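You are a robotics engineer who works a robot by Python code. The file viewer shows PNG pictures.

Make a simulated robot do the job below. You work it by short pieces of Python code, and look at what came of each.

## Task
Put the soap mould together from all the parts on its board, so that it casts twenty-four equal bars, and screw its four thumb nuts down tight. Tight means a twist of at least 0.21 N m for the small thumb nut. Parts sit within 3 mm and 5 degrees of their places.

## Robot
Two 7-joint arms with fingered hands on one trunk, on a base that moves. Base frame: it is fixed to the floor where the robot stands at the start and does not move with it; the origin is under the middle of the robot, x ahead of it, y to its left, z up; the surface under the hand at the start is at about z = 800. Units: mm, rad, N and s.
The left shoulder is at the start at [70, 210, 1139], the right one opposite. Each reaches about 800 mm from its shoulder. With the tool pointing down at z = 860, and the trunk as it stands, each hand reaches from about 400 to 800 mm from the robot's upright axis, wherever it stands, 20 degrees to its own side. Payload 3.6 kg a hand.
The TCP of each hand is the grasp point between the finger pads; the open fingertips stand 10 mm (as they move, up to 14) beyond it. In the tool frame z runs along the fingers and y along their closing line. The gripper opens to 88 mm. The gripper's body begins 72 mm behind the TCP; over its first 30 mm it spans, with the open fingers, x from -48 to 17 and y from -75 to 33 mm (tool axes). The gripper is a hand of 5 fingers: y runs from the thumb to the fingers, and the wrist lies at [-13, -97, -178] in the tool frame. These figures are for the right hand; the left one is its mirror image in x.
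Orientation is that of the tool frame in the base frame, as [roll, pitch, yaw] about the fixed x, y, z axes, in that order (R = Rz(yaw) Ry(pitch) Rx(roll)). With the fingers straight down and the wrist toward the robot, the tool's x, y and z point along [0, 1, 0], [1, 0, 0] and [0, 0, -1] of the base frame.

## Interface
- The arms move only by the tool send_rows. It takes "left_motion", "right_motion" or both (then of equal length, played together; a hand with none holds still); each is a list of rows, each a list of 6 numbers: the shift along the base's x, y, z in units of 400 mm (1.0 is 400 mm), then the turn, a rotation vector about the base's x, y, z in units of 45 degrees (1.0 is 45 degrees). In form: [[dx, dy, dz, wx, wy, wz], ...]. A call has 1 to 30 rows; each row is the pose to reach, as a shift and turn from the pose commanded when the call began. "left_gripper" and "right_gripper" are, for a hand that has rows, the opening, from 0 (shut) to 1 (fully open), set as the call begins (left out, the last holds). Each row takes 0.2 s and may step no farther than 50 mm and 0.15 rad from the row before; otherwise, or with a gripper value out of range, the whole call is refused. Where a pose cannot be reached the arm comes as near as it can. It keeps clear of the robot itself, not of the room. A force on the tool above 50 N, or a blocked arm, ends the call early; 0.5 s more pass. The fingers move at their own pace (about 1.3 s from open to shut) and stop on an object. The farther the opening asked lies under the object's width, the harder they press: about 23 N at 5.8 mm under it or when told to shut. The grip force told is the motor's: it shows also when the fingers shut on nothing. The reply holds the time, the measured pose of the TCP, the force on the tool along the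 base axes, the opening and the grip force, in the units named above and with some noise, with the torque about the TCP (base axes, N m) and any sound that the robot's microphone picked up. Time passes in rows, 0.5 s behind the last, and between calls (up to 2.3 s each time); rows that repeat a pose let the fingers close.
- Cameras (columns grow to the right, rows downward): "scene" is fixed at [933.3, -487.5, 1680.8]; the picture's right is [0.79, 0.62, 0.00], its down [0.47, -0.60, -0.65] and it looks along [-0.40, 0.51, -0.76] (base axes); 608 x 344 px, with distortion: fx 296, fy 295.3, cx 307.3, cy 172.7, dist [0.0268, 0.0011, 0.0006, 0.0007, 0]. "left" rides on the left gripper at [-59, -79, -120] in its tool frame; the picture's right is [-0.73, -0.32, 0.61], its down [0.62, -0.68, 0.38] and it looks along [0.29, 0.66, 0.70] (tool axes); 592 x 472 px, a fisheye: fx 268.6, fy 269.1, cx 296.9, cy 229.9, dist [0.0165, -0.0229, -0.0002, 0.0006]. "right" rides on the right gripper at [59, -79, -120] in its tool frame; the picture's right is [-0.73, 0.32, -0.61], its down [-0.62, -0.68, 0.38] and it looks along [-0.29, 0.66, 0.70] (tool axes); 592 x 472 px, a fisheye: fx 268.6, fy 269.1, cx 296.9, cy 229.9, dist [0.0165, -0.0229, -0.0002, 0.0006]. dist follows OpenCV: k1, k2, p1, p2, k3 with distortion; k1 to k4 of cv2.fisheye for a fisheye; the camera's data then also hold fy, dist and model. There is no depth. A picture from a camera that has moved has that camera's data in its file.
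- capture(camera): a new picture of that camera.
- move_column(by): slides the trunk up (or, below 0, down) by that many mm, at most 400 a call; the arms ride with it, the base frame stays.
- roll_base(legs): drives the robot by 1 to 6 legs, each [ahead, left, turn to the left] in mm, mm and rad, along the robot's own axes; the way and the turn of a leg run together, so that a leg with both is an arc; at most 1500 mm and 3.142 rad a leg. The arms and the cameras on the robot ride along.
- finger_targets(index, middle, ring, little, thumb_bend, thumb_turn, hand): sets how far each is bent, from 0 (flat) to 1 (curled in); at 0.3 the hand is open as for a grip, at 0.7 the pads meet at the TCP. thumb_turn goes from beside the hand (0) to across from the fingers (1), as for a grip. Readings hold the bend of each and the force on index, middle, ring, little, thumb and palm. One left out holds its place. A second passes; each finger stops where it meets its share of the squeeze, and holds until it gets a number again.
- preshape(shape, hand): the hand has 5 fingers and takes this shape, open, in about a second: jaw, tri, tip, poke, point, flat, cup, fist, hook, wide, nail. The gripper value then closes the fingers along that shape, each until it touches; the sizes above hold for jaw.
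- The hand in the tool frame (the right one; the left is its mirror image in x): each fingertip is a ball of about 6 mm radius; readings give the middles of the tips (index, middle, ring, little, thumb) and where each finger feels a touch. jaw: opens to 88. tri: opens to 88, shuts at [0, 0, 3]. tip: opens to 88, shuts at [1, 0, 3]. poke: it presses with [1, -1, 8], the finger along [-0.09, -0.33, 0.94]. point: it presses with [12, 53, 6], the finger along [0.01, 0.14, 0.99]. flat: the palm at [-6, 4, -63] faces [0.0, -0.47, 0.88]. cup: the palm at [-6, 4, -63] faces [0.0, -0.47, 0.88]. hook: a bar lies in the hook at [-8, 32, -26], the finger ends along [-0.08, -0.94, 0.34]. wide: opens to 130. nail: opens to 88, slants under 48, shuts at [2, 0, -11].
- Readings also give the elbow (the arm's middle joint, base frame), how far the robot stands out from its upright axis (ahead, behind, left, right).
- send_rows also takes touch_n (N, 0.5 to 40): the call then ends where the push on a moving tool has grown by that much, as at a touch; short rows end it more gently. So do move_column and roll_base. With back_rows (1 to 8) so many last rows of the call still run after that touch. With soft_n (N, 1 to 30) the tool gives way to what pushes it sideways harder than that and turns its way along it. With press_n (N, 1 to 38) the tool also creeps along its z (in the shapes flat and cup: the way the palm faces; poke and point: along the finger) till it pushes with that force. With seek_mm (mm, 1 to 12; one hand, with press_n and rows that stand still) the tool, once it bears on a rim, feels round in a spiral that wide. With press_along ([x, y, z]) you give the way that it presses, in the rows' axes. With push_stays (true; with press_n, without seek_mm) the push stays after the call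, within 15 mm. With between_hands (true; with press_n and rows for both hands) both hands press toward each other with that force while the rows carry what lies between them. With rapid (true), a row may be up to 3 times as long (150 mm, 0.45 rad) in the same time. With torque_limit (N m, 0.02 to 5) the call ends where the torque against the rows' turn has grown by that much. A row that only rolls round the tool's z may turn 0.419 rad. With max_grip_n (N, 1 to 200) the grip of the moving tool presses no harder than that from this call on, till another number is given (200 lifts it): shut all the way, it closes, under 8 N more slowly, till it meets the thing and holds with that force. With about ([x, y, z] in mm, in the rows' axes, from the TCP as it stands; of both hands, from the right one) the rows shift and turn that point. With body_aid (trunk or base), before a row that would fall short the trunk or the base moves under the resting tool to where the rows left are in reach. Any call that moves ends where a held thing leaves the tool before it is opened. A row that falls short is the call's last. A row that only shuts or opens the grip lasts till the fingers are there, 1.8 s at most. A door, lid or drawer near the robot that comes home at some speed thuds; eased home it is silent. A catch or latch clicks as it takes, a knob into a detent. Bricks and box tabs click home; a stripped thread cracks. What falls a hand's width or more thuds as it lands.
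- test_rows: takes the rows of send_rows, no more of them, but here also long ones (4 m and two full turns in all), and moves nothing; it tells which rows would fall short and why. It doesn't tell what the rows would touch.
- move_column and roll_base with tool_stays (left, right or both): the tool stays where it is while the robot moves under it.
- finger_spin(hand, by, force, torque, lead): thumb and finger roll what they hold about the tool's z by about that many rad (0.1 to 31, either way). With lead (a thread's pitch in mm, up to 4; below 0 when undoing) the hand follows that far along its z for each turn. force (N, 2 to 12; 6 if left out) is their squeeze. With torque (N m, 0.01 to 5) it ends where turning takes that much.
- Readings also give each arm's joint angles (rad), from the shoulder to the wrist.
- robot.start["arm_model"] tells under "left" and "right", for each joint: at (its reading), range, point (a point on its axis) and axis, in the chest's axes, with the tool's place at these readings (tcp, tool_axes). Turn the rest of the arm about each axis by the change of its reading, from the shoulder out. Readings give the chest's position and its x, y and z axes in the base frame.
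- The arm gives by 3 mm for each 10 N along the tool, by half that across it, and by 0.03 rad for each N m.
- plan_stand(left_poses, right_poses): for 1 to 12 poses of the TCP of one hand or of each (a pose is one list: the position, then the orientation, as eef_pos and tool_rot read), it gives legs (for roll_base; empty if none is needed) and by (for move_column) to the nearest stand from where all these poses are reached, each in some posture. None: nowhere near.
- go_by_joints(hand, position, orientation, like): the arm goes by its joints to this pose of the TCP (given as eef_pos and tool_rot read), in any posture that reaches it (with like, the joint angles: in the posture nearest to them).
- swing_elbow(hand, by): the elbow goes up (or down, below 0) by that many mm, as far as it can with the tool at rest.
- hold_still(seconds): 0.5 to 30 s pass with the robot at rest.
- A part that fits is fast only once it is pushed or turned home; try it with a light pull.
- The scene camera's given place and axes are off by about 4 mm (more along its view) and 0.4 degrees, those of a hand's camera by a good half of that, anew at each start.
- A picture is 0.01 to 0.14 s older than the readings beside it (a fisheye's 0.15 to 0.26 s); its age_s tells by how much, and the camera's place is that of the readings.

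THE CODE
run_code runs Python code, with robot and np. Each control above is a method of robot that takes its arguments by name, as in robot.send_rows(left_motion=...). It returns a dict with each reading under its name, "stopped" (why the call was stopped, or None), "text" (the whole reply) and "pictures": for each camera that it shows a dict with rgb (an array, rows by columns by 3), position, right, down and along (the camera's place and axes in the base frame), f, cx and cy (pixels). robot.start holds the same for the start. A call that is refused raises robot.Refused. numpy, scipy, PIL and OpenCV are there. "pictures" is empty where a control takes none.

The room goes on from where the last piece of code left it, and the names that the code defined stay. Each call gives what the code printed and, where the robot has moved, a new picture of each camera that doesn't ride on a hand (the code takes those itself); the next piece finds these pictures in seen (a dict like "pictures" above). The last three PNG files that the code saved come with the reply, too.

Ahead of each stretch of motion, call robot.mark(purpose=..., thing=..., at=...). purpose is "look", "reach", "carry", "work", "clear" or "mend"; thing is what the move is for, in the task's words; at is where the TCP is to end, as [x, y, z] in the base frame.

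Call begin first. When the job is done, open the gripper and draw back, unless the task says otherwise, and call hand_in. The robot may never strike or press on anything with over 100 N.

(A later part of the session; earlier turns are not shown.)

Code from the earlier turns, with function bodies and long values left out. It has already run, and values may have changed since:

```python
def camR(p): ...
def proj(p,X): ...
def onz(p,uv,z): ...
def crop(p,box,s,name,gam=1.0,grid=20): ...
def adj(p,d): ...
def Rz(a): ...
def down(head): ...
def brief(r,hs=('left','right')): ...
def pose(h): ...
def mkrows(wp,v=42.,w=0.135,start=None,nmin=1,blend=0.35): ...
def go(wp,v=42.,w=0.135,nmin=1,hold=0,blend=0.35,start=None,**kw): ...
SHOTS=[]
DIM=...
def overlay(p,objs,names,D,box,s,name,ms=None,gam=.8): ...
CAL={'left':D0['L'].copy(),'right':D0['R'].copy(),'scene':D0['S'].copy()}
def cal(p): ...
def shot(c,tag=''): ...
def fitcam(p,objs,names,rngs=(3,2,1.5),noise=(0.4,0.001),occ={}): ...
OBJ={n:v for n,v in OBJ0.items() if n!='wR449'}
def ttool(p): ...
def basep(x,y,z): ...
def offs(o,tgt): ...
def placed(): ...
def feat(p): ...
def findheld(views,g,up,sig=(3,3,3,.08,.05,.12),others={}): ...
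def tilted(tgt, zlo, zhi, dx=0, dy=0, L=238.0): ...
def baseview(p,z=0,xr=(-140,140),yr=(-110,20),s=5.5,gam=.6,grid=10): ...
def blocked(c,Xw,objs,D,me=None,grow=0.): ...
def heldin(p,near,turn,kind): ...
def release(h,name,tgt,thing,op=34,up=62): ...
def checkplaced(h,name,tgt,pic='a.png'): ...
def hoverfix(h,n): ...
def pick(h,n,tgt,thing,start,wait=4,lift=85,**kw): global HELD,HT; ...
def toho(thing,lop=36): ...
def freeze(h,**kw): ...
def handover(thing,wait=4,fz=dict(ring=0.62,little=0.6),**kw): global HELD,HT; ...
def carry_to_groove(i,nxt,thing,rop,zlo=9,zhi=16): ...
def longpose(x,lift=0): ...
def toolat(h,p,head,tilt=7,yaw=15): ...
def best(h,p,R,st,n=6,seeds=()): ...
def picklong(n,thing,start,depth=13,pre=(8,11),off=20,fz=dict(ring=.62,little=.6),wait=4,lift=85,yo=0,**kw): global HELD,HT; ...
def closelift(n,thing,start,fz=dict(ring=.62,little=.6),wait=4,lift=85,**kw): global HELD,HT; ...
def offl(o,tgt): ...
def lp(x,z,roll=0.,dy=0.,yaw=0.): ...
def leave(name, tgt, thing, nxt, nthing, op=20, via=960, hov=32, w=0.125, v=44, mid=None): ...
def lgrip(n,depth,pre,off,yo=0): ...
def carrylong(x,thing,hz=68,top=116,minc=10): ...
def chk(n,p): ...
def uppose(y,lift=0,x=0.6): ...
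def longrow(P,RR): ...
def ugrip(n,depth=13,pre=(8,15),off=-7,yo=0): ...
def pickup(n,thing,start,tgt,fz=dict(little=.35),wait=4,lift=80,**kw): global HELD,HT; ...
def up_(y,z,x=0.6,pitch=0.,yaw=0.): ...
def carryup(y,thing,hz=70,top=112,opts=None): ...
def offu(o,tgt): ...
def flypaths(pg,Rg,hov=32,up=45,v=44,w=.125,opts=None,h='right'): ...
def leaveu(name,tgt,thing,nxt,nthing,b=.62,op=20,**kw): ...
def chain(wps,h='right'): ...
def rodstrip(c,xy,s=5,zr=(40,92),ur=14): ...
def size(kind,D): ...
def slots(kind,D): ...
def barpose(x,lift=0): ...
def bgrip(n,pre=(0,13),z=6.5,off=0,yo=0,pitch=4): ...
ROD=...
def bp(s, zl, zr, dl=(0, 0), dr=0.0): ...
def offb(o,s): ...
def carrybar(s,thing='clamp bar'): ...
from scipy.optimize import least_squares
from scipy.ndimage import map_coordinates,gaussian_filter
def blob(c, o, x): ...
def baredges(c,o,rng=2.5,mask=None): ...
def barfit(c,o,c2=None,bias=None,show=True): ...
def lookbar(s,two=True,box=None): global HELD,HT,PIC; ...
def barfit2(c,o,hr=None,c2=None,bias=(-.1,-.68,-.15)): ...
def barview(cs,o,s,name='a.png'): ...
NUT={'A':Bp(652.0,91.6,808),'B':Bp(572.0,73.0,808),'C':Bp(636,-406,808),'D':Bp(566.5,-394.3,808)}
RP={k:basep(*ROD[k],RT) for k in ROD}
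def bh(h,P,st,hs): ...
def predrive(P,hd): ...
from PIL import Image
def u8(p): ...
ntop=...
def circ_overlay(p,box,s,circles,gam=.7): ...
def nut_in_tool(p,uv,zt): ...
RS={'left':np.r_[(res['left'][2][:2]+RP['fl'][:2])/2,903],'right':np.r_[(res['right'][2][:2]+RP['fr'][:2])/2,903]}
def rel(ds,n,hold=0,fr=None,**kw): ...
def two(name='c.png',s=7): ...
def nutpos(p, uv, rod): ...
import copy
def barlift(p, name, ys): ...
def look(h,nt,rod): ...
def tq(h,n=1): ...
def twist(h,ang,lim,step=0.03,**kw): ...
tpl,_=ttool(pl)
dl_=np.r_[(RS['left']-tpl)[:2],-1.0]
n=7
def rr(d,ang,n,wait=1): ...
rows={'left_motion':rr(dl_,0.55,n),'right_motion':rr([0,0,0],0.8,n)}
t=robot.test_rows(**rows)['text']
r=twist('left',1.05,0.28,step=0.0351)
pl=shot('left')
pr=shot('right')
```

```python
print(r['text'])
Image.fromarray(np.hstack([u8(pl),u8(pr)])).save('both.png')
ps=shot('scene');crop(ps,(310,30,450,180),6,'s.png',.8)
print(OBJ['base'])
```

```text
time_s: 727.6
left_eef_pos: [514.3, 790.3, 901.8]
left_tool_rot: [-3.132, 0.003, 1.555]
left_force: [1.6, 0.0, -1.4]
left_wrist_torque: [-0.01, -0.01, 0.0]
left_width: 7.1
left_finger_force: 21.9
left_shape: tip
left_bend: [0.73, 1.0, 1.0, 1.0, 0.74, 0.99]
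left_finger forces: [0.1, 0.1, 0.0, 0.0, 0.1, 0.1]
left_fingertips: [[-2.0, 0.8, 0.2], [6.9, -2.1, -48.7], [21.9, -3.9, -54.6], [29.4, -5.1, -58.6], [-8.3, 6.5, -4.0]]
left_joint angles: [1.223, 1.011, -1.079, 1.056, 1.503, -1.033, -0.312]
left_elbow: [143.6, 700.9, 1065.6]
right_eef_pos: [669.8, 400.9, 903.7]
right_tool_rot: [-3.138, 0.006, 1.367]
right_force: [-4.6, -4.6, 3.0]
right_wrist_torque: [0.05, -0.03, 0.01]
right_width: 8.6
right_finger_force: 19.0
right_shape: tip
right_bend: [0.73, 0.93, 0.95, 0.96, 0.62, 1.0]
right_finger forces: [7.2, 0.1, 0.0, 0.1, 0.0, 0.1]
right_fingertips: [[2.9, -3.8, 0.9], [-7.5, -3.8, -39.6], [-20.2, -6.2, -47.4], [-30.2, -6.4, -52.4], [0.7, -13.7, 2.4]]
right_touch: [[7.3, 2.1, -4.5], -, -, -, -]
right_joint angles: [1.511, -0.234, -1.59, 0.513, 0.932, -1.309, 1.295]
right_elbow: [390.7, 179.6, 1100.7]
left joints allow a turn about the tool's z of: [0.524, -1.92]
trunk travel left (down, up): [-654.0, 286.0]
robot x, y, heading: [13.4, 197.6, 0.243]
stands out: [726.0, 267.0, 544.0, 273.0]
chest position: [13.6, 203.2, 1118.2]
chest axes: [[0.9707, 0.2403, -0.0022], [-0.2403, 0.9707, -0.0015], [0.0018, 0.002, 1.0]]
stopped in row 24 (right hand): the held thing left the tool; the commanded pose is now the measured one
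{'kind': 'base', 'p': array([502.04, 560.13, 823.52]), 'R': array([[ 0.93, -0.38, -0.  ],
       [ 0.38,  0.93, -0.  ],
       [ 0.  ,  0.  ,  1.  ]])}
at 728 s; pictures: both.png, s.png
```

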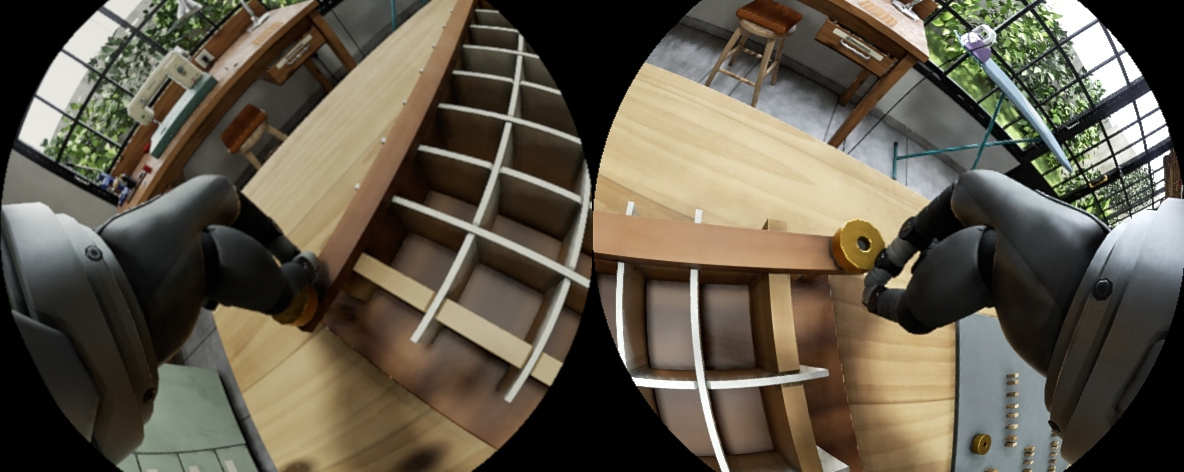

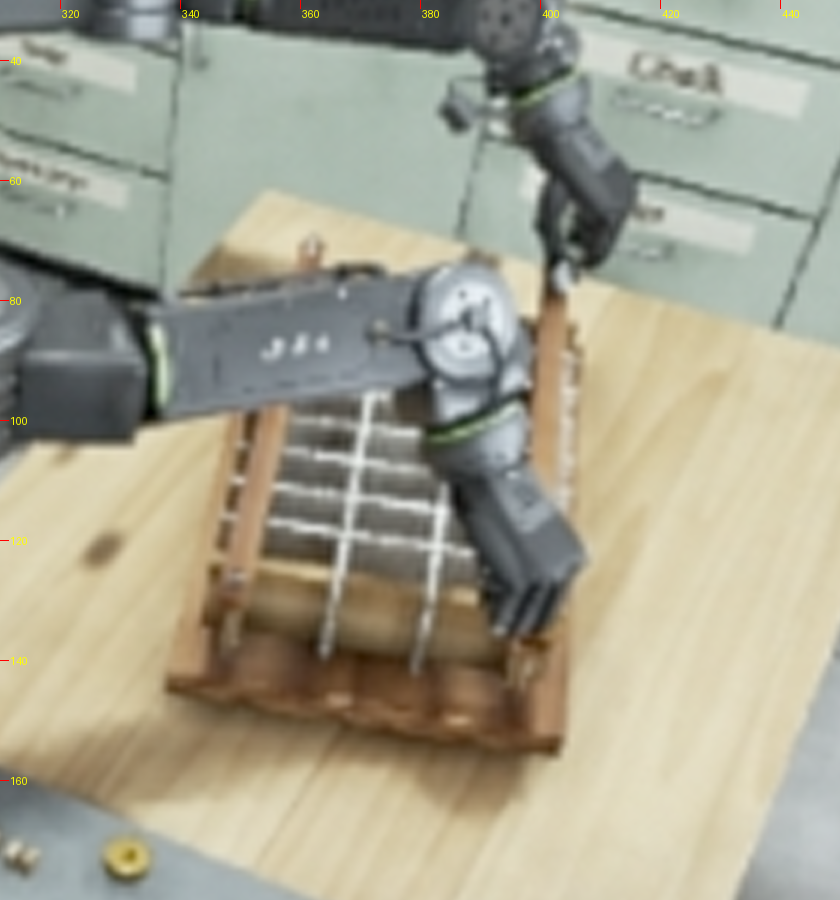

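```python
OBJ0=copy.deepcopy(OBJ);RP0=copy.deepcopy(RP)
def moved(dx,dy,dth,src):
    O=copy.deepcopy(src);c=src['base']['p'].copy();R=Rz(dth)
    for n in placed():
        O[n]['p']=c+R@(src[n]['p']-c)+[dx,dy,0];O[n]['R']=R@src[n]['R']
    return O
for p in (pl,pr): p.pop('dn',None)
Pn=onz(cal(pr),(271.3,243.8),907);print('right nut',Pn,'was',RS['right'])
# tips of long dividers' top edges
for p,uvs in ((pl,[(414,341),(509,400)]),(pr,[(234,372)])):
    for uv in uvs: print(onz(cal(p),uv,879))
print([basep(x,y,55.5) for x,y in ((32,200),(-32,200),(32,-200))],OBJ['L31'],DIM)
print(onz(cal(ps),(338,145),823.5),onz(cal(ps),(403,153),823.5),basep(-134.9,-231.4,0),basep(134.9,-231.4,0))
print(onz(cal(ps),(362,70),903),RP['nl'],onz(cal(ps),(349,126),903),RP['nr'])
```

```text
right nut [682.29 419.   907.  ] was [672.95 401.21 903.  ]
[456.13 758.1  879.  ]
[398.65 731.3  879.  ]
[615.18 408.35 879.  ]
[array([456.07, 757.38, 879.03]), array([396.82, 733.19, 879.03]), array([607.25, 387.05, 879.01])] {'kind': 'lnl', 'p': array([531.88, 572.09, 823.52]), 'R': array([[ 0.38,  0.93, -0.  ],
       [-0.93,  0.38, -0.  ],
       [-0.  ,  0.  ,  1.  ]]), 'sig': array([1.  , 0.7 , 1.5 , 0.03, 0.  , 0.  ])} {'Ls': 238.2, 'Ll': 388.2, 'Hl': np.float64(55.221967587214785), 'Ht': np.float64(67.15110657385976), 'tn': np.float64(4.431078926108119), 'tw': np.float64(12.41241738593634), 'sn': 31.0, 'sw': 97.0, 'pit': 42.0, 'wn': np.float64(4.668335976150747), 'ww': np.float64(12.954638322452796), 'sd': 27.5, 'gl': np.float64(239.22597948126082), 'BL': np.float64(462.74411170523535), 'BW': np.float64(269.7256697382064), 'rx': 98.5, 'ry': 213.0, 'rh': 81.0, 'gn': np.float64(5.580768510069332), 'gw': np.float64(13.172800793842658)}
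[492.2  290.16 823.5 ] [722.75 413.43 823.5 ] [464.6  294.91 823.51] [714.39 396.88 823.52]
[328.98 723.51 903.  ] [332.16 719.87 903.03] [506.52 334.87 903.  ] [492.28 327.37 903.01]
at 728 s; pictures: none, as the robot has not moved
```

```python
def camshift(p):
    # rigid move of the model that the camera correction implies
    q0=adj(p,CAL[p['cam']]);q1=cal(p);Rm=camR(q0).T@camR(q1);return lambda X:q0['position']+Rm@(X-q1['position'])
A=np.array([basep(98.3,-212,0)[:2],basep(31,194,0)[:2],basep(-31,194,0)[:2],basep(31,-194,0)[:2]]);B=np.array([[682.3,419.0],[456.1,758.1],[398.65,731.3],[615.2,408.35]])
def rigid(A,B):
    a,b=A-A.mean(0),B-B.mean(0);th=np.arctan2((a[:,0]*b[:,1]-a[:,1]*b[:,0]).sum(),(a*b).sum());R=Rz(np.degrees(th))[:2,:2]
    c=OBJ0['base']['p'][:2];d=B.mean(0)+R@(c-A.mean(0))-c;return d[0],d[1],np.degrees(th),B-((A-A.mean(0))@R.T+B.mean(0))
dx,dy,dth,rs_=rigid(A,B);print(dx,dy,dth,rs_)
for it in range(3):
    O=moved(dx,dy,dth,OBJ0);A_=[];B_=[]
    for p,ys in ((pl,212),(pr,-212)):
        p.pop('dn',None);fitcam(p,O,placed(),rngs=(6,4,3,2,1.5),noise=(3,.01));f=camshift(p)
        for x in (-30,98):
            A_.append(basep(x,ys*.85,55)[:2]);B_.append(f(O['base']['p']+O['base']['R']@[x,ys*.85,55])[:2])
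    dx,dy,dth,rs_=rigid(np.array(A_),np.array(B_));print(dx,dy,dth,rs_.ravel())
O=moved(dx,dy,dth,OBJ0)
overlay(cal(pr),O,placed(),DIM,(0,180,320,470),3.2,'o1.png');overlay(cal(pl),O,placed(),DIM,(270,100,592,460),3,'o2.png')
```

```text
4.748091853411552 9.737831061834527 2.3149632281847614 [[-1.91  1.21]
 [ 1.63 -1.13]
 [ 0.59 -2.2 ]
 [-0.31  2.12]]
cam [ 0.9   2.1   1.02  0.11 -0.05  0.11] sd [0.25 0.15 0.19 0.05 0.1  0.03] n 651 mad 0.20
cam [ 0.3  -0.78 -0.63  0.17  0.4   0.07] sd [0.28 0.28 0.22 0.1  0.1  0.08] n 329 mad 0.28
4.572691159462977 9.396166479726958 2.158568689664131 [ 0.64 -1.14  0.37 -0.56 -0.39  0.6  -0.62  1.11]
cam [0.9  1.83 1.15 0.21 0.01 0.22] sd [0.25 0.15 0.19 0.05 0.1  0.03] n 650 mad 0.21
cam [ 0.7  -0.15 -0.62  0.07  0.46  0.17] sd [0.28 0.28 0.22 0.1  0.1  0.08] n 329 mad 0.28
4.570638022415608 9.395466030626267 2.157839573761737 [ 0.64 -1.15  0.37 -0.56 -0.39  0.6  -0.62  1.11]
cam [0.91 1.84 1.15 0.21 0.01 0.22] sd [0.25 0.15 0.19 0.05 0.1  0.03] n 650 mad 0.20
cam [ 0.7  -0.15 -0.62  0.07  0.46  0.18] sd [0.28 0.28 0.22 0.1  0.1  0.08] n 329 mad 0.29
4.5720157121400575 9.396234937081317 2.157759775178184 [ 0.64 -1.14  0.37 -0.56 -0.39  0.6  -0.62  1.11]
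at 728 s; pictures: o1.png, o2.png
```

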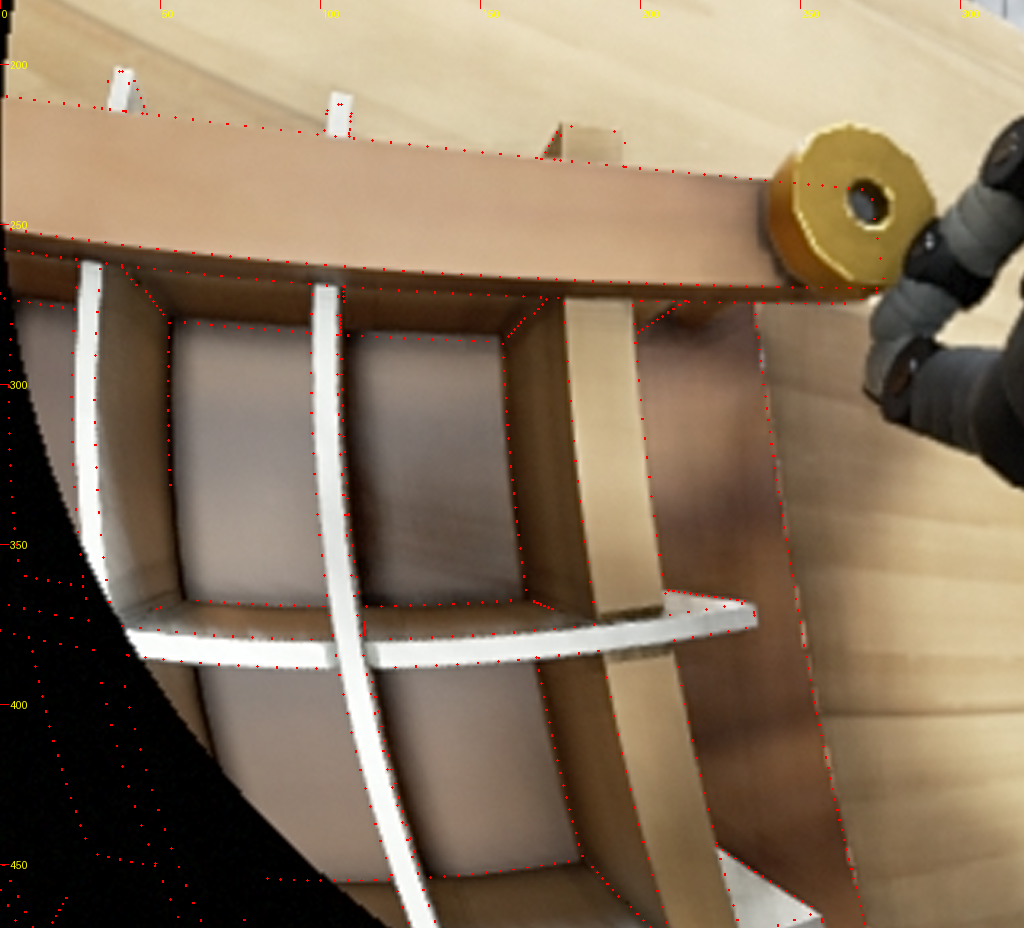

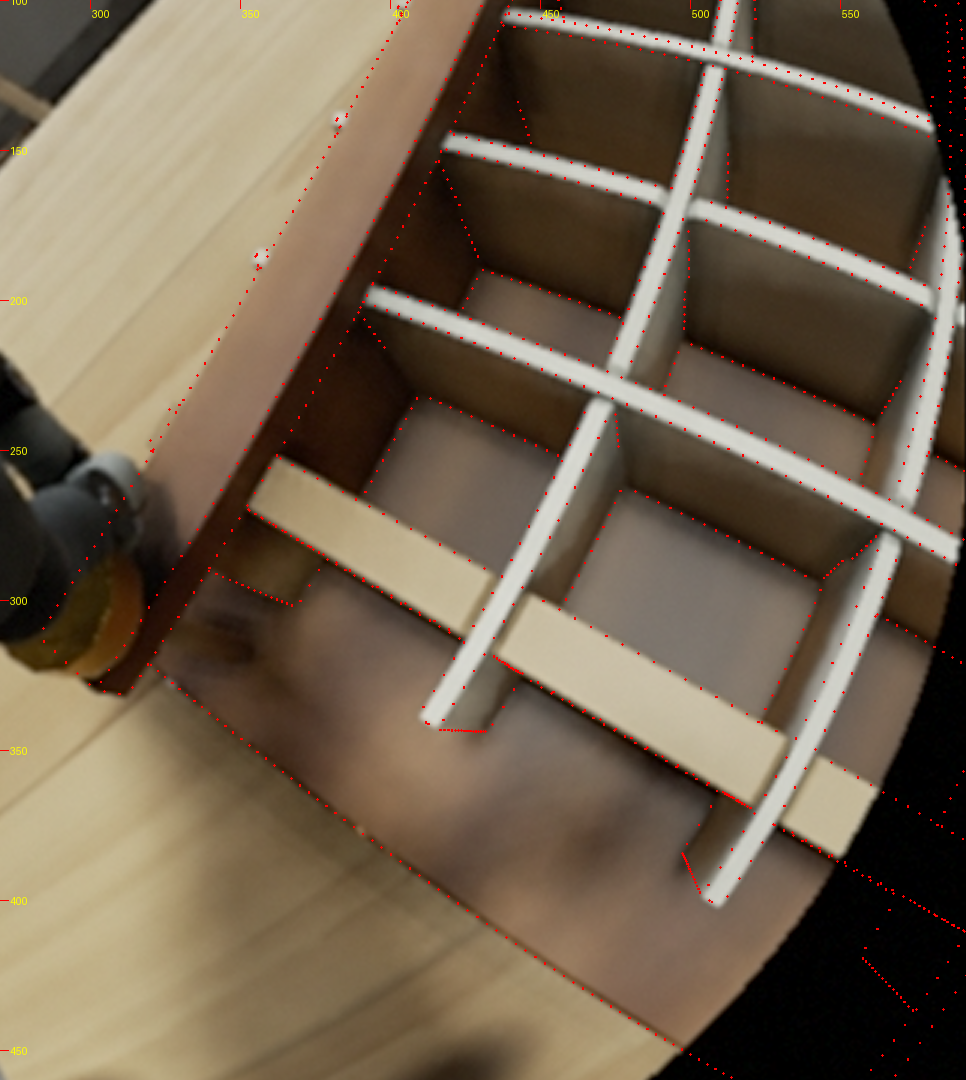

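```python
OBJ.update({n:O[n] for n in placed()})
RP={k:basep(v[0],v[1],79.5) for k,v in ROD.items()};print(RP)
RS={'left':RP['fl'].copy(),'right':RP['fr'].copy()}
print(nutpos(pr,(271.3,243.8),RS['right']))
robot.mark(purpose='mend',thing='thumb nuts',at=[float(x) for x in np.r_[RS['left'][:2],902.5]])
r=rel({'left':np.array([0,-1,20.]),'right':np.array([-1.5,-2,19.])},3,max_grip_n=8)
wp={}
for h,p,hd in (('left',pl,42),('right',pr,32)):
    e=ttool(p)[0]-p['tp'];e[2]=0;print(h,e)
    wp[h]=[(np.r_[RS[h][:2],922]-e*.7,down(hd))]
rows=mkrows(wp,v=20);t=robot.test_rows(**rows)['text'];print(t[:40]);assert 'every row is in reach' in t
r=go(wp,v=20,hold=2,left_gripper=40/88,right_gripper=40/88)
def look(h,nt,rod):
    p=shot(h);fitcam(p,OBJ,placed(),noise=(1.5,.002));tp,tR=ttool(p);N=tp+tR@nt
    print(h,'tool',tp,'read',p['tp'],'nut bottom',N,'to rod',rod-N,'tilt',np.degrees(tR[:2,2]));return p,rod-N
pl,dl=look('left',np.array([0,0,19.]),RS['left']);pr,dr=look('right',np.array([0,0,19.]),RS['right']);two()
Image.fromarray(np.hstack([ntop(pl,906.5,RS['left']),ntop(pr,906.5,RS['right'])])).save('tops.png')
```

```text
{'nr': array([505.62, 336.57, 903.01]), 'nl': array([330.84, 722.75, 903.03]), 'fr': array([683.61, 416.95, 903.02]), 'fl': array([508.69, 803.19, 903.04])}
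(np.float64(906.9077320456647), array([0.13, 0.18]))
t 730.2 stopped: None
  left [514.4 788.8 920.8] [-3.13   0.003  1.556] F [0.1, 0.8, 1.0] T [-0.01, -0.03, -0.01] w 0.2 grip 7.3 [0.1, 0.1, 0.0, 0.1, 0.1, 0.1]
  right [668.6 399.9 920.5] [-3.136  0.007  1.366] F [0.3, 0.8, 0.4] T [0.02, -0.01, -0.01] w 0.0 grip 7.9 [0.0, 0.0, 0.0, 0.1, 0.0, 0.0]
  | left joints allow a turn about the tool's z of: [0.524, -1.92]
  | right joints allow a turn about the tool's z of: [0.0, -1.396]
left [ 0.8  -0.44  0.  ]
right [ 1.36 -1.56  0.  ]
every row is in reach
left fingertips at
t 733.6 stopped: None
  left [508.  803.8 922.1] [3.139 0.002 2.301] F [0.2, 0.7, 0.1] T [-0.02, -0.01, -0.02] w 38.4 grip 0.1 [0.0, 0.0, 0.0, 0.0, 0.1, 0.0]
  right [681.6 418.5 922.4] [-3.139  0.003  2.13 ] F [-0.5, 0.3, 1.0] T [-0.01, -0.01, 0.02] w 38.0 grip 0.1 [0.1, 0.1, 0.1, 0.0, 0.0, 0.0]
  | left joints allow a turn about the tool's z of: [1.222, -1.222]
  | right joints allow a turn about the tool's z of: [0.524, -0.349]
cam [ 0.15 -1.06 -0.12 -0.04 -0.06  0.13] sd [0.23 0.26 0.23 0.08 0.08 0.06] n 348 mad 0.20
left tool [509.69 804.27 921.65] read [508.  803.8 922.1] nut bottom [509.72 804.27 902.65] to rod [-1.02 -1.08  0.39] tilt [0.08 0.01]
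cam [ 0.36  1.56  0.4  -0.05 -0.01  0.17] sd [0.19 0.21 0.2  0.06 0.08 0.04] n 545 mad 0.27
right tool [682.45 417.66 921.32] read [681.6 418.5 922.4] nut bottom [682.46 417.63 902.32] to rod [ 1.15 -0.68  0.7 ] tilt [ 0.04 -0.08]
at 734 s; pictures: scene, c.png, tops.png
```

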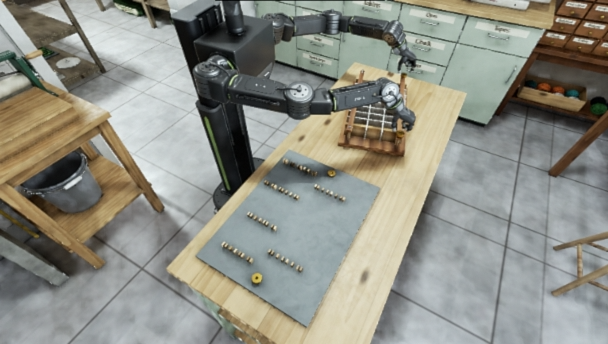

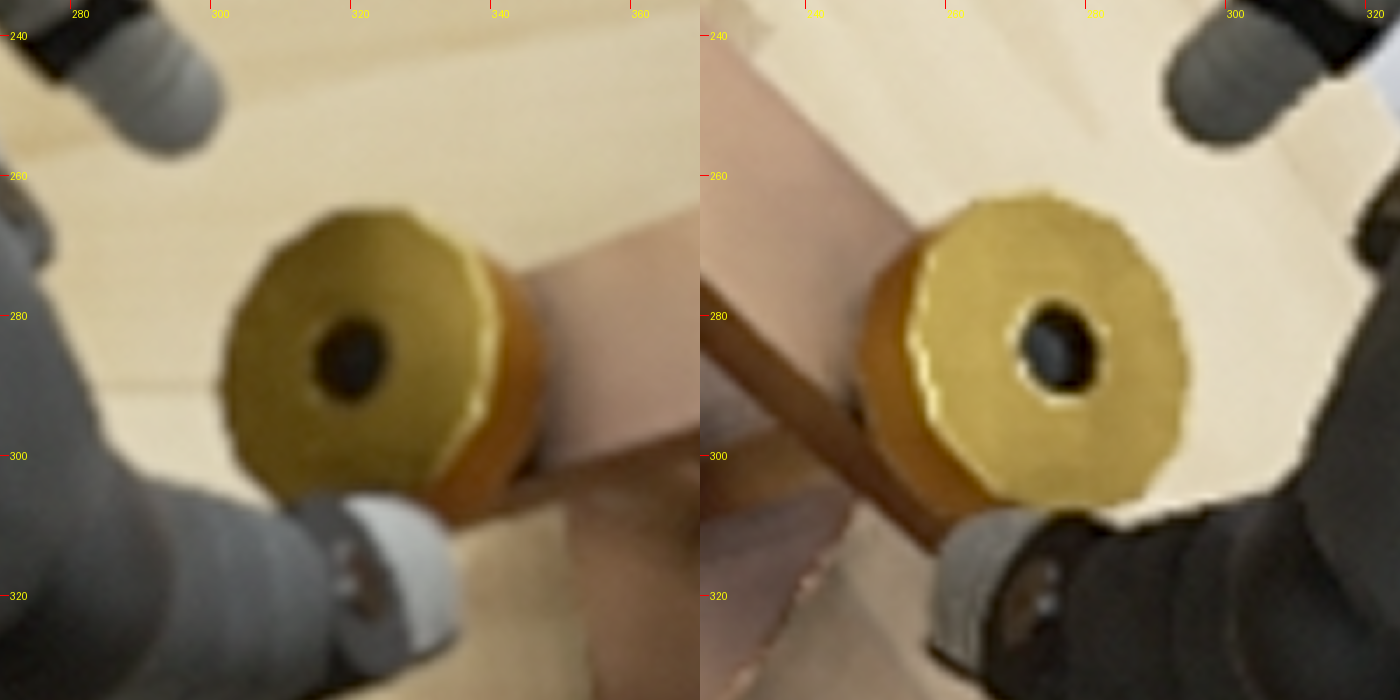

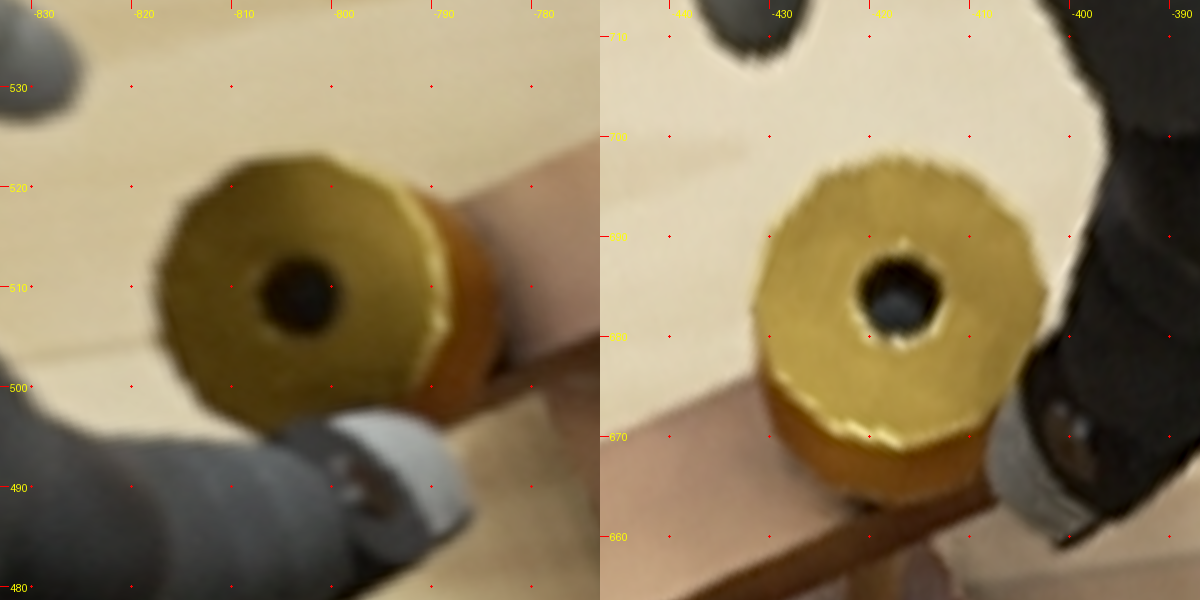

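```python
r=rel({'left':np.array([-0.8,-1.1,-19.2]),'right':np.array([1.3,-0.7,-18.8])},3)
r=robot.send_rows(left_motion=[[0]*6],left_gripper=0,max_grip_n=24);brief(r,['left']);print(r.get('left_touch'),r['left_fingertips'])
pl0,dl=look('left',np.array([0,0,0.]),RS['left'])
t_=np.array([r['left_touch'][0],r['left_touch'][4]]);print(t_.mean(0))
```

```text
t 734.7 stopped: None
  left [507.6 802.9 904.6] [3.139 0.002 2.301] F [0.2, 0.2, -0.7] T [0.01, -0.01, 0.0] w 38.4 grip 0.0 [0.0, 0.1, 0.0, 0.0, 0.0, 0.1]
  right [682.9 416.5 904.3] [-3.139  0.003  2.13 ] F [0.2, -0.3, -0.2] T [-0.03, 0.02, 0.0] w 38.0 grip 0.2 [0.0, 0.0, 0.2, 0.0, 0.0, 0.1]
  | left joints allow a turn about the tool's z of: [1.222, -1.222]
  | right joints allow a turn about the tool's z of: [0.524, -0.349]
t 736.4 stopped: None
  left [506.6 802.8 904.4] [3.139 0.005 2.303] F [-1.7, 0.2, 0.4] T [0.02, -0.03, 0.07] w 20.8 grip 23.0 [21.5, 0.0, 0.0, 0.0, 22.3, 0.1]
  | left joints allow a turn about the tool's z of: [1.222, -1.222]
[[-1.4, 15.0, 3.6], None, None, None, [0.2, -13.5, 1.1]] [[-0.4, 18.4, 3.5], [7.3, -3.5, -46.7], [21.7, -6.5, -51.9], [30.1, -6.0, -55.5], [-1.6, -16.9, 2.4]]
cam [ 0.99 -1.6  -0.69  0.05 -0.02  0.23] sd [0.2  0.23 0.19 0.08 0.07 0.06] n 332 mad 0.20
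left tool [507.5  802.08 903.  ] read [506.6 802.8 904.4] nut bottom [507.5  802.08 903.  ] to rod [1.19 1.11 0.04] tilt [ 0.04 -0.01]
[-0.6   0.75  2.35]
at 736 s; pictures: scene
```

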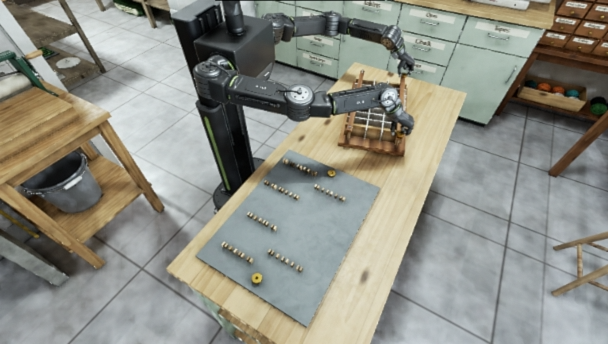

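```python
r=twist('left',0.45,0.22,step=0.02,about=[1.0,0.9,0])
pl=shot('left')
Image.fromarray(np.hstack([np.array(crop(p,(265,235,365,335),7,None,.7)) for p in (pl0,pl)])).save('c.png')
```

```text
t 739.4 stopped: stopped in row 9 (left hand): the torque grew by the amount asked; the commanded pose is now the measured one
  left [506.6 803.5 904.1] [3.135 0.002 2.163] F [-1.8, -0.1, 0.3] T [0.02, 0.03, 0.29] w 20.8 grip 23.6 [24.3, 0.1, 0.1, 0.1, 25.1, 0.0]
  | left joints allow a turn about the tool's z of: [1.047, -1.396]
  | stopped in row 9 (left hand): the torque grew by the amount asked; the commanded pose is now the measured one
  tips [-0.4, 18.4, 3.5] [-3.4, -17.2, 3.1] [[-1.5, 15.3, 3.2], None, None, None, [-2.0, -13.9, 2.1]]
at 739 s; pictures: scene, c.png
```

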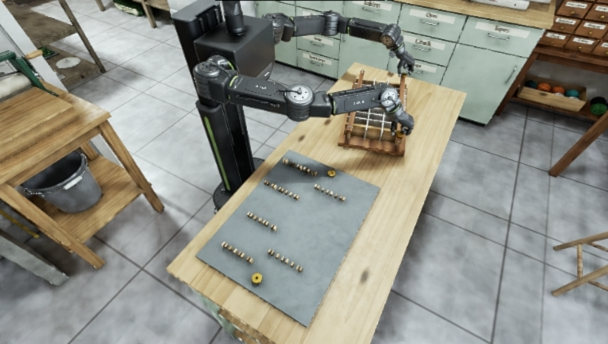

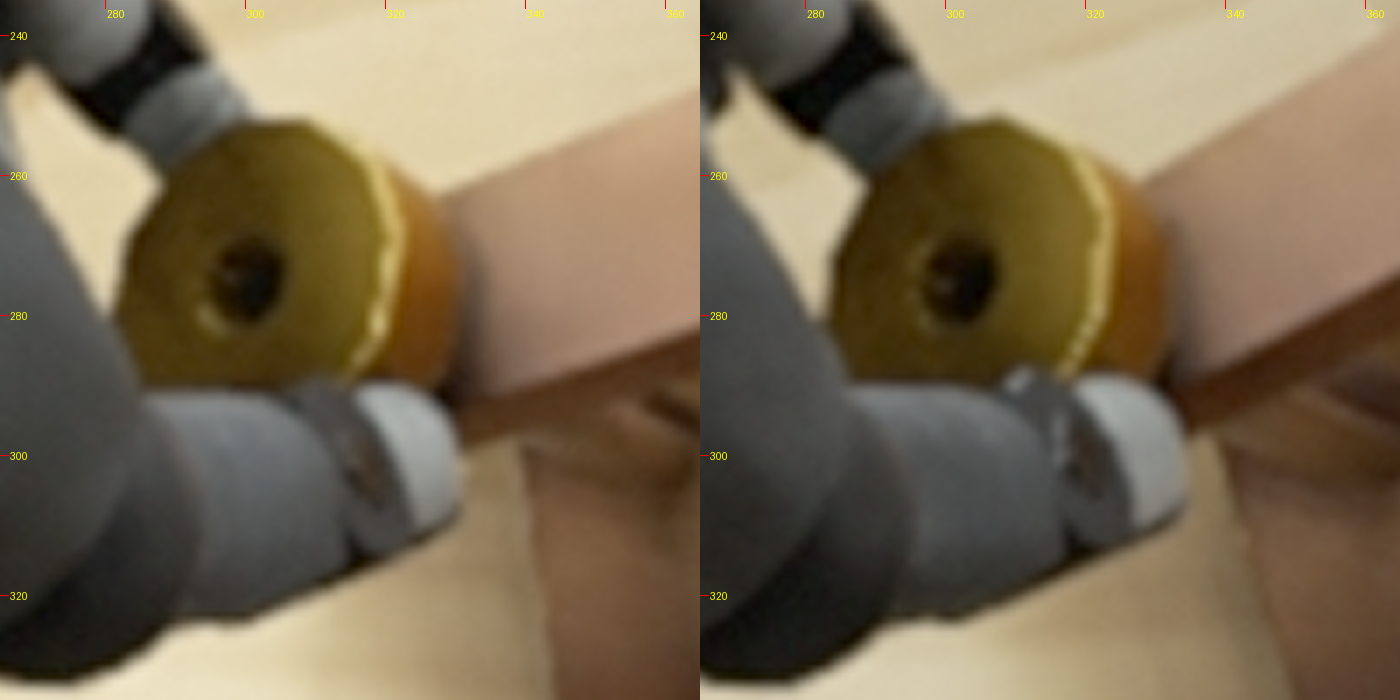

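```python
r=robot.send_rows(left_motion=[[0]*6],left_gripper=44/88);brief(r,['left'])
r=robot.send_rows(right_motion=[[0]*6],right_gripper=0,max_grip_n=24);brief(r,['right']);print(r.get('right_touch'))
pr0,dr=look('right',np.array([0,0,0.]),RS['right'])
tR=ttool(pr0)[1];print(tR.T@dr)
assert abs((tR.T@dr)[0])<1.5
r=twist('right',0.4,0.22,step=0.02,about=[float(dr[0]),float(dr[1]),0])
pr=shot('right')
Image.fromarray(np.hstack([np.array(crop(p,(235,235,335,335),7,None,.7)) for p in (pr0,pr)])).save('c.png')
```

```text
t 741.0 stopped: None
  left [507.6 803.4 902.2] [3.134 0.    2.149] F [0.2, 0.8, -0.1] T [0.02, -0.04, 0.0] w 44.8 grip 0.1 [0.0, 0.0, 0.1, 0.0, 0.1, 0.1]
  | left joints allow a turn about the tool's z of: [1.047, -1.396]
t 742.5 stopped: None
  right [685.8 414.8 902.7] [-3.14   0.005  2.13 ] F [3.3, -2.6, 0.4] T [0.0, -0.01, -0.04] w 22.2 grip 23.0 [20.5, 0.0, 0.0, 0.1, 18.7, 0.0]
  | right joints allow a turn about the tool's z of: [0.524, -0.349]
[[2.4, 14.5, 2.1], None, None, None, [0.9, -13.0, 2.4]]
cam [-1.83 -0.07 -0.31 -0.1   0.07  0.11] sd [0.17 0.19 0.18 0.06 0.08 0.04] n 472 mad 0.30
right tool [683.67 415.64 902.62] read [685.8 414.8 902.7] nut bottom [683.67 415.64 902.62] to rod [-0.06  1.31  0.4 ] tilt [ 0.03 -0.29]
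[ 1.14  0.64 -0.4 ]
t 747.1 stopped: stopped in row 15 (right hand): the torque grew by the amount asked; the commanded pose is now the measured one
  right [686.3 413.1 903.6] [-3.139  0.009  1.872] F [2.2, -5.4, 0.2] T [-0.01, 0.02, 0.21] w 19.6 grip 23.1 [18.9, 0.0, 0.0, 0.0, 22.9, 0.0]
  | right joints allow a turn about the tool's z of: [0.175, -0.698]
  | stopped in row 15 (right hand): the torque grew by the amount asked; the commanded pose is now the measured one
  tips [0.5, 16.4, 4.1] [-1.3, -16.7, 1.8] [[-0.3, 13.0, 3.0], None, None, None, [1.2, -14.9, 2.6]]
at 747 s; pictures: scene, c.png
```

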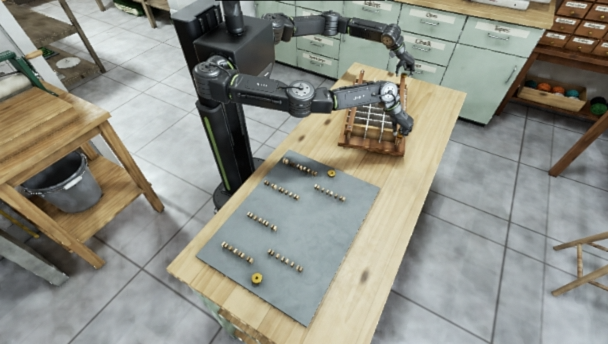

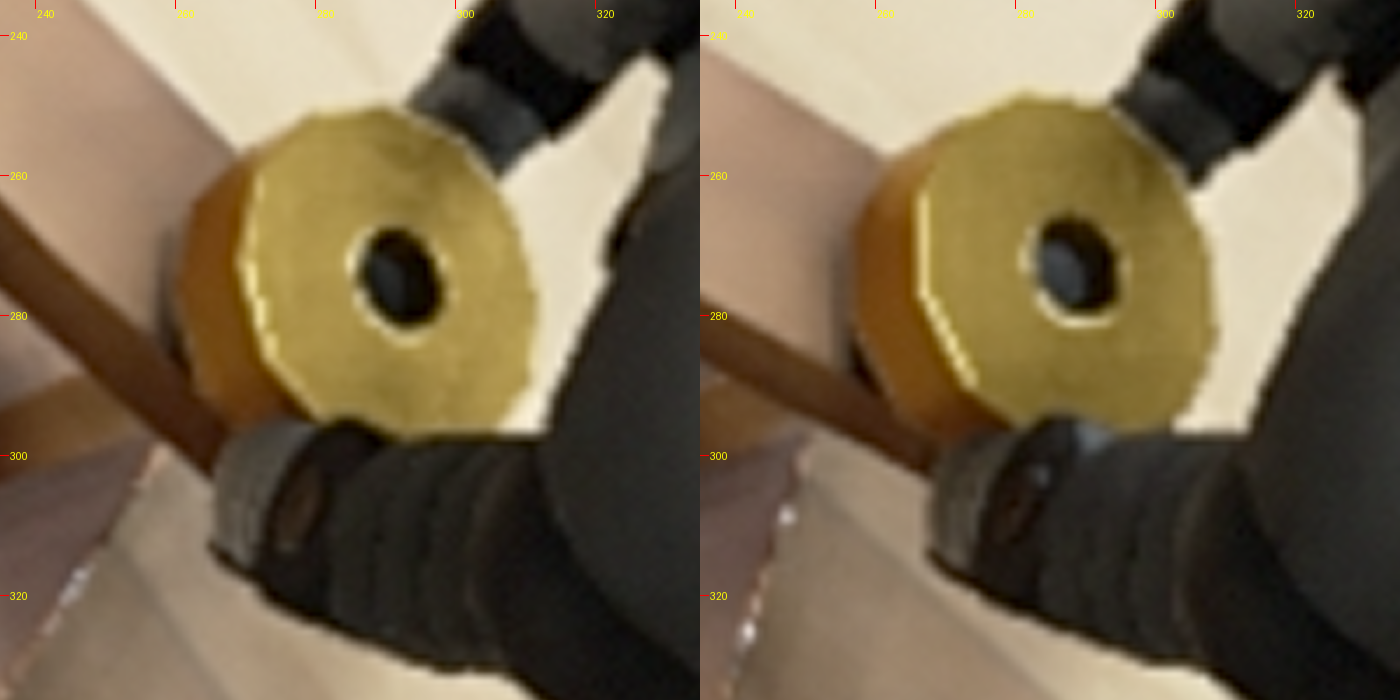

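```python
def phase(p,rod,z=906.7,yaw=None,show=None):
    q=cal(p);g=gaussian_filter(p['rgb'],(.5,.5,0));tp,tR=ttool(p)
    th=np.radians(np.arange(0,360,2.));rr_=np.arange(12,18,.1)
    d=q['position'][:2]-rod[:2];a0=np.arctan2(d[1],d[0])
    P=np.stack([rod[0]+np.outer(np.cos(th),rr_),rod[1]+np.outer(np.sin(th),rr_),np.full((len(th),len(rr_)),z)],-1)
    uv=proj(q,P);I=np.stack([map_coordinates(g[...,k],[uv[...,1],uv[...,0]],order=3) for k in range(3)],-1)
    G=np.linalg.norm(np.gradient(I,axis=1),axis=-1);R_=rr_[G.argmax(1)]
    def res(x): 
        a=(th-x[3])%(np.pi/6)-np.pi/12
        return R_-(x[2]*np.cos(np.pi/12)/np.cos(a)+x[0]*np.cos(th)+x[1]*np.sin(th))
    best_=min((least_squares(res,[0,0,15,ph],loss='cauchy',f_scale=.15) for ph in np.radians([0,7.5,15,22.5])),key=lambda s:s.cost)
    y=np.degrees(np.arctan2(OBJ['base']['R'][1,0],OBJ['base']['R'][0,0])) if yaw is None else yaw
    return np.round(np.r_[best_.x[:3],(np.degrees(best_.x[3])-y)%30,best_.cost],2)
fitcam(pr,OBJ,placed(),noise=(1.5,.002))
rs=[p for p in SHOTS if p['cam']=='right']
for p in rs[-4:]: print(p['tp'],phase(p,RS['right']))
for p in rs[-7:-4]:
    fitcam(p,OBJ0,placed(),noise=(1.5,.002));print('old',p['tp'],phase(p,RP0['fr'],yaw=22.21))
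fitcam(pl,OBJ,placed(),noise=(1.5,.002))
for p in [p for p in SHOTS if p['cam']=='left'][-3:]: print('L',p['tp'],phase(p,RS['left']))
Image.fromarray(np.hstack([ntop(p,906.7,RS['right'],20,12) for p in rs[-3:]])).save('tops.png')
```

```text
cam [-1.38 -0.76  0.12 -0.14  0.15  0.1 ] sd [0.17 0.23 0.19 0.08 0.08 0.05] n 375 mad 0.33
[669.8 400.9 903.7] [ 0.16 -0.02 14.88  6.28  4.01]
[681.6 418.5 922.4] [-0.28  0.11 14.68  7.32  2.83]
[685.8 414.8 902.7] [-0.07  0.04 14.67  6.99  5.33]
[686.3 413.1 903.6] [ 0.    0.13 14.67  5.36  3.83]
cam [-0.8  -0.47  1.51  0.01 -0.01  0.07] sd [0.17 0.2  0.18 0.07 0.08 0.04] n 445 mad 0.29
old [671.6 400.3 901.9] [ 0.2   0.2  15.01 23.95  5.12]
cam [ 0.   -0.33  0.39 -0.05  0.07 -0.16] sd [0.24 0.22 0.18 0.07 0.08 0.06] n 258 mad 0.32
old [671.9 400.3 901.7] [-0.15 -1.1  14.48  9.95  5.15]
cam [-1.4  -0.33  1.3  -0.03  0.07  0.03] sd [0.18 0.19 0.18 0.06 0.08 0.04] n 490 mad 0.31
old [672.1 400.3 902.3] [-0.14  0.16 14.6  15.44  5.78]
cam [ 0.82 -0.44 -0.55  0.27  0.12  0.58] sd [0.19 0.23 0.19 0.08 0.08 0.06] n 368 mad 0.27
L [508.  803.8 922.1] [ 0.18 -0.29 14.96 24.84  3.23]
L [506.6 802.8 904.4] [ 0.66  0.46 14.12 26.24  4.42]
L [506.6 803.5 904.1] [ 0.86  0.6  13.82  3.75  4.65]
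at 747 s; pictures: tops.png
```

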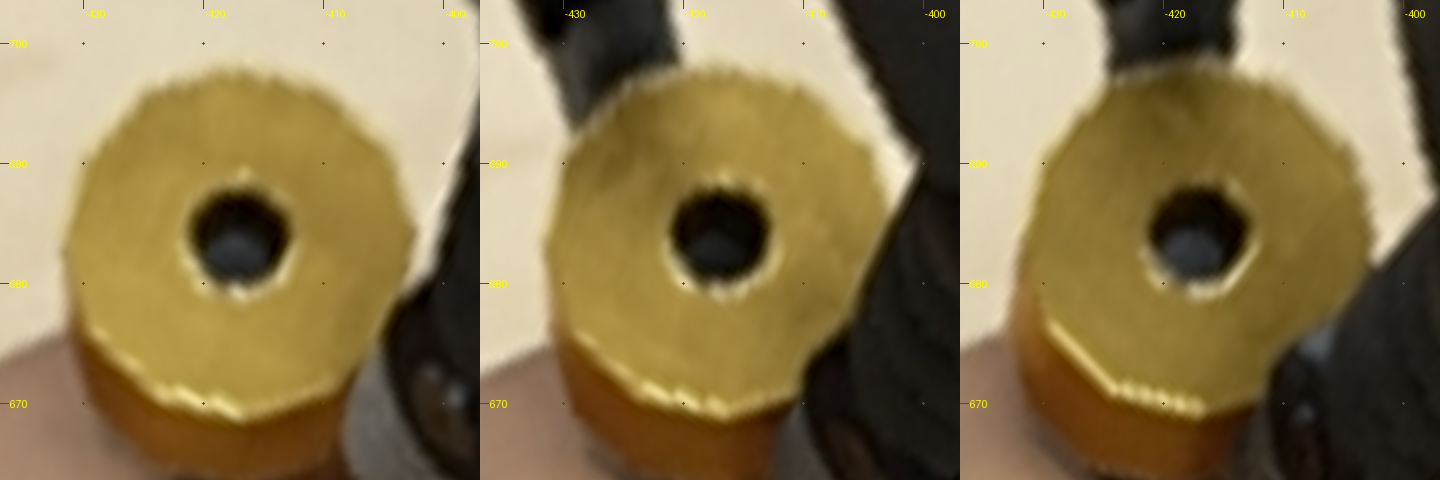

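```python
p1,R1=pose('right');p2,R2=pose('left')
wp={'right':[(p1+[0,0,55],R1),(np.array([660,250,965.]),down(12)),(np.array([620,-230,930.]),down(-17)),(np.r_[NUT['D'],880],down(-20)),(np.r_[NUT['D'],836],down(-20))],
    'left':[(p2+[0,0,55],R2),(np.array([520,700,968.]),down(22)),(np.array([553,215,962.]),down(-20)),(np.r_[NUT['B'],890],down(-25)),(np.r_[NUT['B'],836],down(-25))]}
rows=mkrows(wp,v=42,blend=.3)
for k in rows: rows[k]=[[0]*6]*2+[[0,0,5/400,0,0,0]]+rows[k]+[rows[k][-1]]*2
t=robot.test_rows(**rows)['text'];print(len(rows['left_motion']),t[:200])
print(np.hstack([np.array(rows['right_motion'])[:,:3]*400+p1,np.array(rows['left_motion'])[:,:3]*400+p2]))
print([basep(x,y,0) for x,y in ((-135,-231),(135,-231))])
```

```text
26 every row is in reach
left fingertips at the last pose, as now bent (base frame): [[581.0, 139.0, 834.0], [557.0, 159.0, 877.0], [559.0, 173.0, 883.0], [562.0, 181.0, 889.0], [530.0, 163.0, 834.0]]
ri
[[ 686.3   413.1   903.6   507.5   802.9   902.6 ]
 [ 686.3   413.1   903.6   507.5   802.9   902.6 ]
 [ 686.3   413.1   908.6   507.5   802.9   907.6 ]
 [ 686.3   413.1   917.98  507.5   802.9   916.13]
 [ 684.92  404.57  957.67  508.16  797.45  955.17]
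 [ 678.09  362.21  960.6   512.93  758.21  962.12]
 [ 671.23  319.66  962.27  517.73  718.09  966.01]
 [ 664.57  277.08  963.65  521.48  677.71  967.65]
 [ 659.14  234.31  963.21  524.27  637.22  967.22]
 [ 655.12  191.45  960.73  527.03  596.72  966.72]
 [ 651.55  148.59  957.61  529.78  556.23  966.22]
 [ 647.98  105.72  954.48  532.54  515.73  965.72]
 [ 644.4    62.86  951.35  535.29  475.24  965.22]
 [ 640.83   20.    948.23  538.05  434.74  964.72]
 [ 637.26  -22.87  945.1   540.8   394.25  964.22]
 [ 633.69  -65.73  941.98  543.56  353.75  963.72]
 [ 630.12 -108.59  938.85  546.31  313.26  963.22]
 [ 626.55 -151.46  935.73  549.07  272.76  962.71]
 [ 622.97 -194.32  932.6   551.8   232.33  961.25]
 [ 619.53 -236.28  924.19  553.79  197.35  942.2 ]
 [ 616.56 -273.93  903.5   555.01  170.19  912.06]
 [ 613.78 -309.36  879.55  555.89  150.58  877.63]
 [ 613.5  -312.9   847.06  555.9   150.4   846.41]
 [ 613.5  -312.9   836.    555.9   150.4   836.  ]
 [ 613.5  -312.9   836.    555.9   150.4   836.  ]
 [ 613.5  -312.9   836.    555.9   150.4   836.  ]]
[array([478.93, 303.4 , 823.51]), array([724.88, 414.79, 823.52])]
at 747 s; pictures: scene
```

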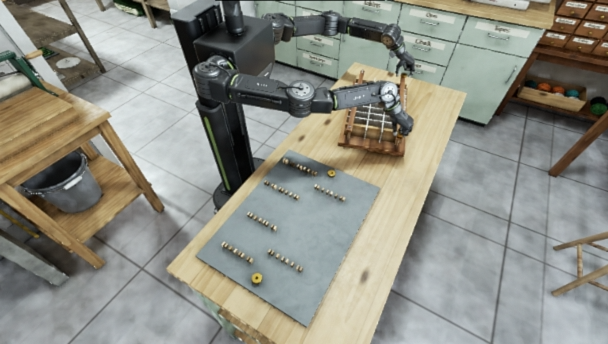

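```python
robot.mark(purpose='reach',thing='thumb nuts',at=[613.5,-312.9,819.5])
r=robot.send_rows(**rows,right_gripper=45/88,left_gripper=45/88,max_grip_n=9);brief(r)
pr=shot('right'); pl=shot('left')
Image.fromarray(np.hstack([u8(pl),u8(pr)])).save('both.png')
tl,tr=ttool(pl)[0],ttool(pr)[0];print(tl,tr)
Image.fromarray(np.hstack([ntop(pl,823,tl),ntop(pr,823,tr)])).save('tops.png')
```

```text
t 754.9 stopped: None
  left [555.7 151.7 835.9] [-3.139  0.001  1.135] F [-0.2, -0.5, -0.8] T [0.0, -0.01, 0.01] w 44.8 grip 0.0 [0.0, 0.0, 0.1, 0.1, 0.0, 0.0]
  right [ 610.  -311.9  837.3] [ 3.138 -0.007  1.214] F [-0.3, -0.7, -0.3] T [0.0, -0.01, 0.02] w 44.0 grip 0.0 [0.0, 0.0, 0.1, 0.1, 0.1, 0.0]
  | left joints allow a turn about the tool's z of: [1.396, -1.047]
  | right joints allow a turn about the tool's z of: [1.571, -0.175]
[556.48 153.1  835.38] [ 610.6  -310.58  837.52]
at 755 s; pictures: scene, both.png, tops.png
```

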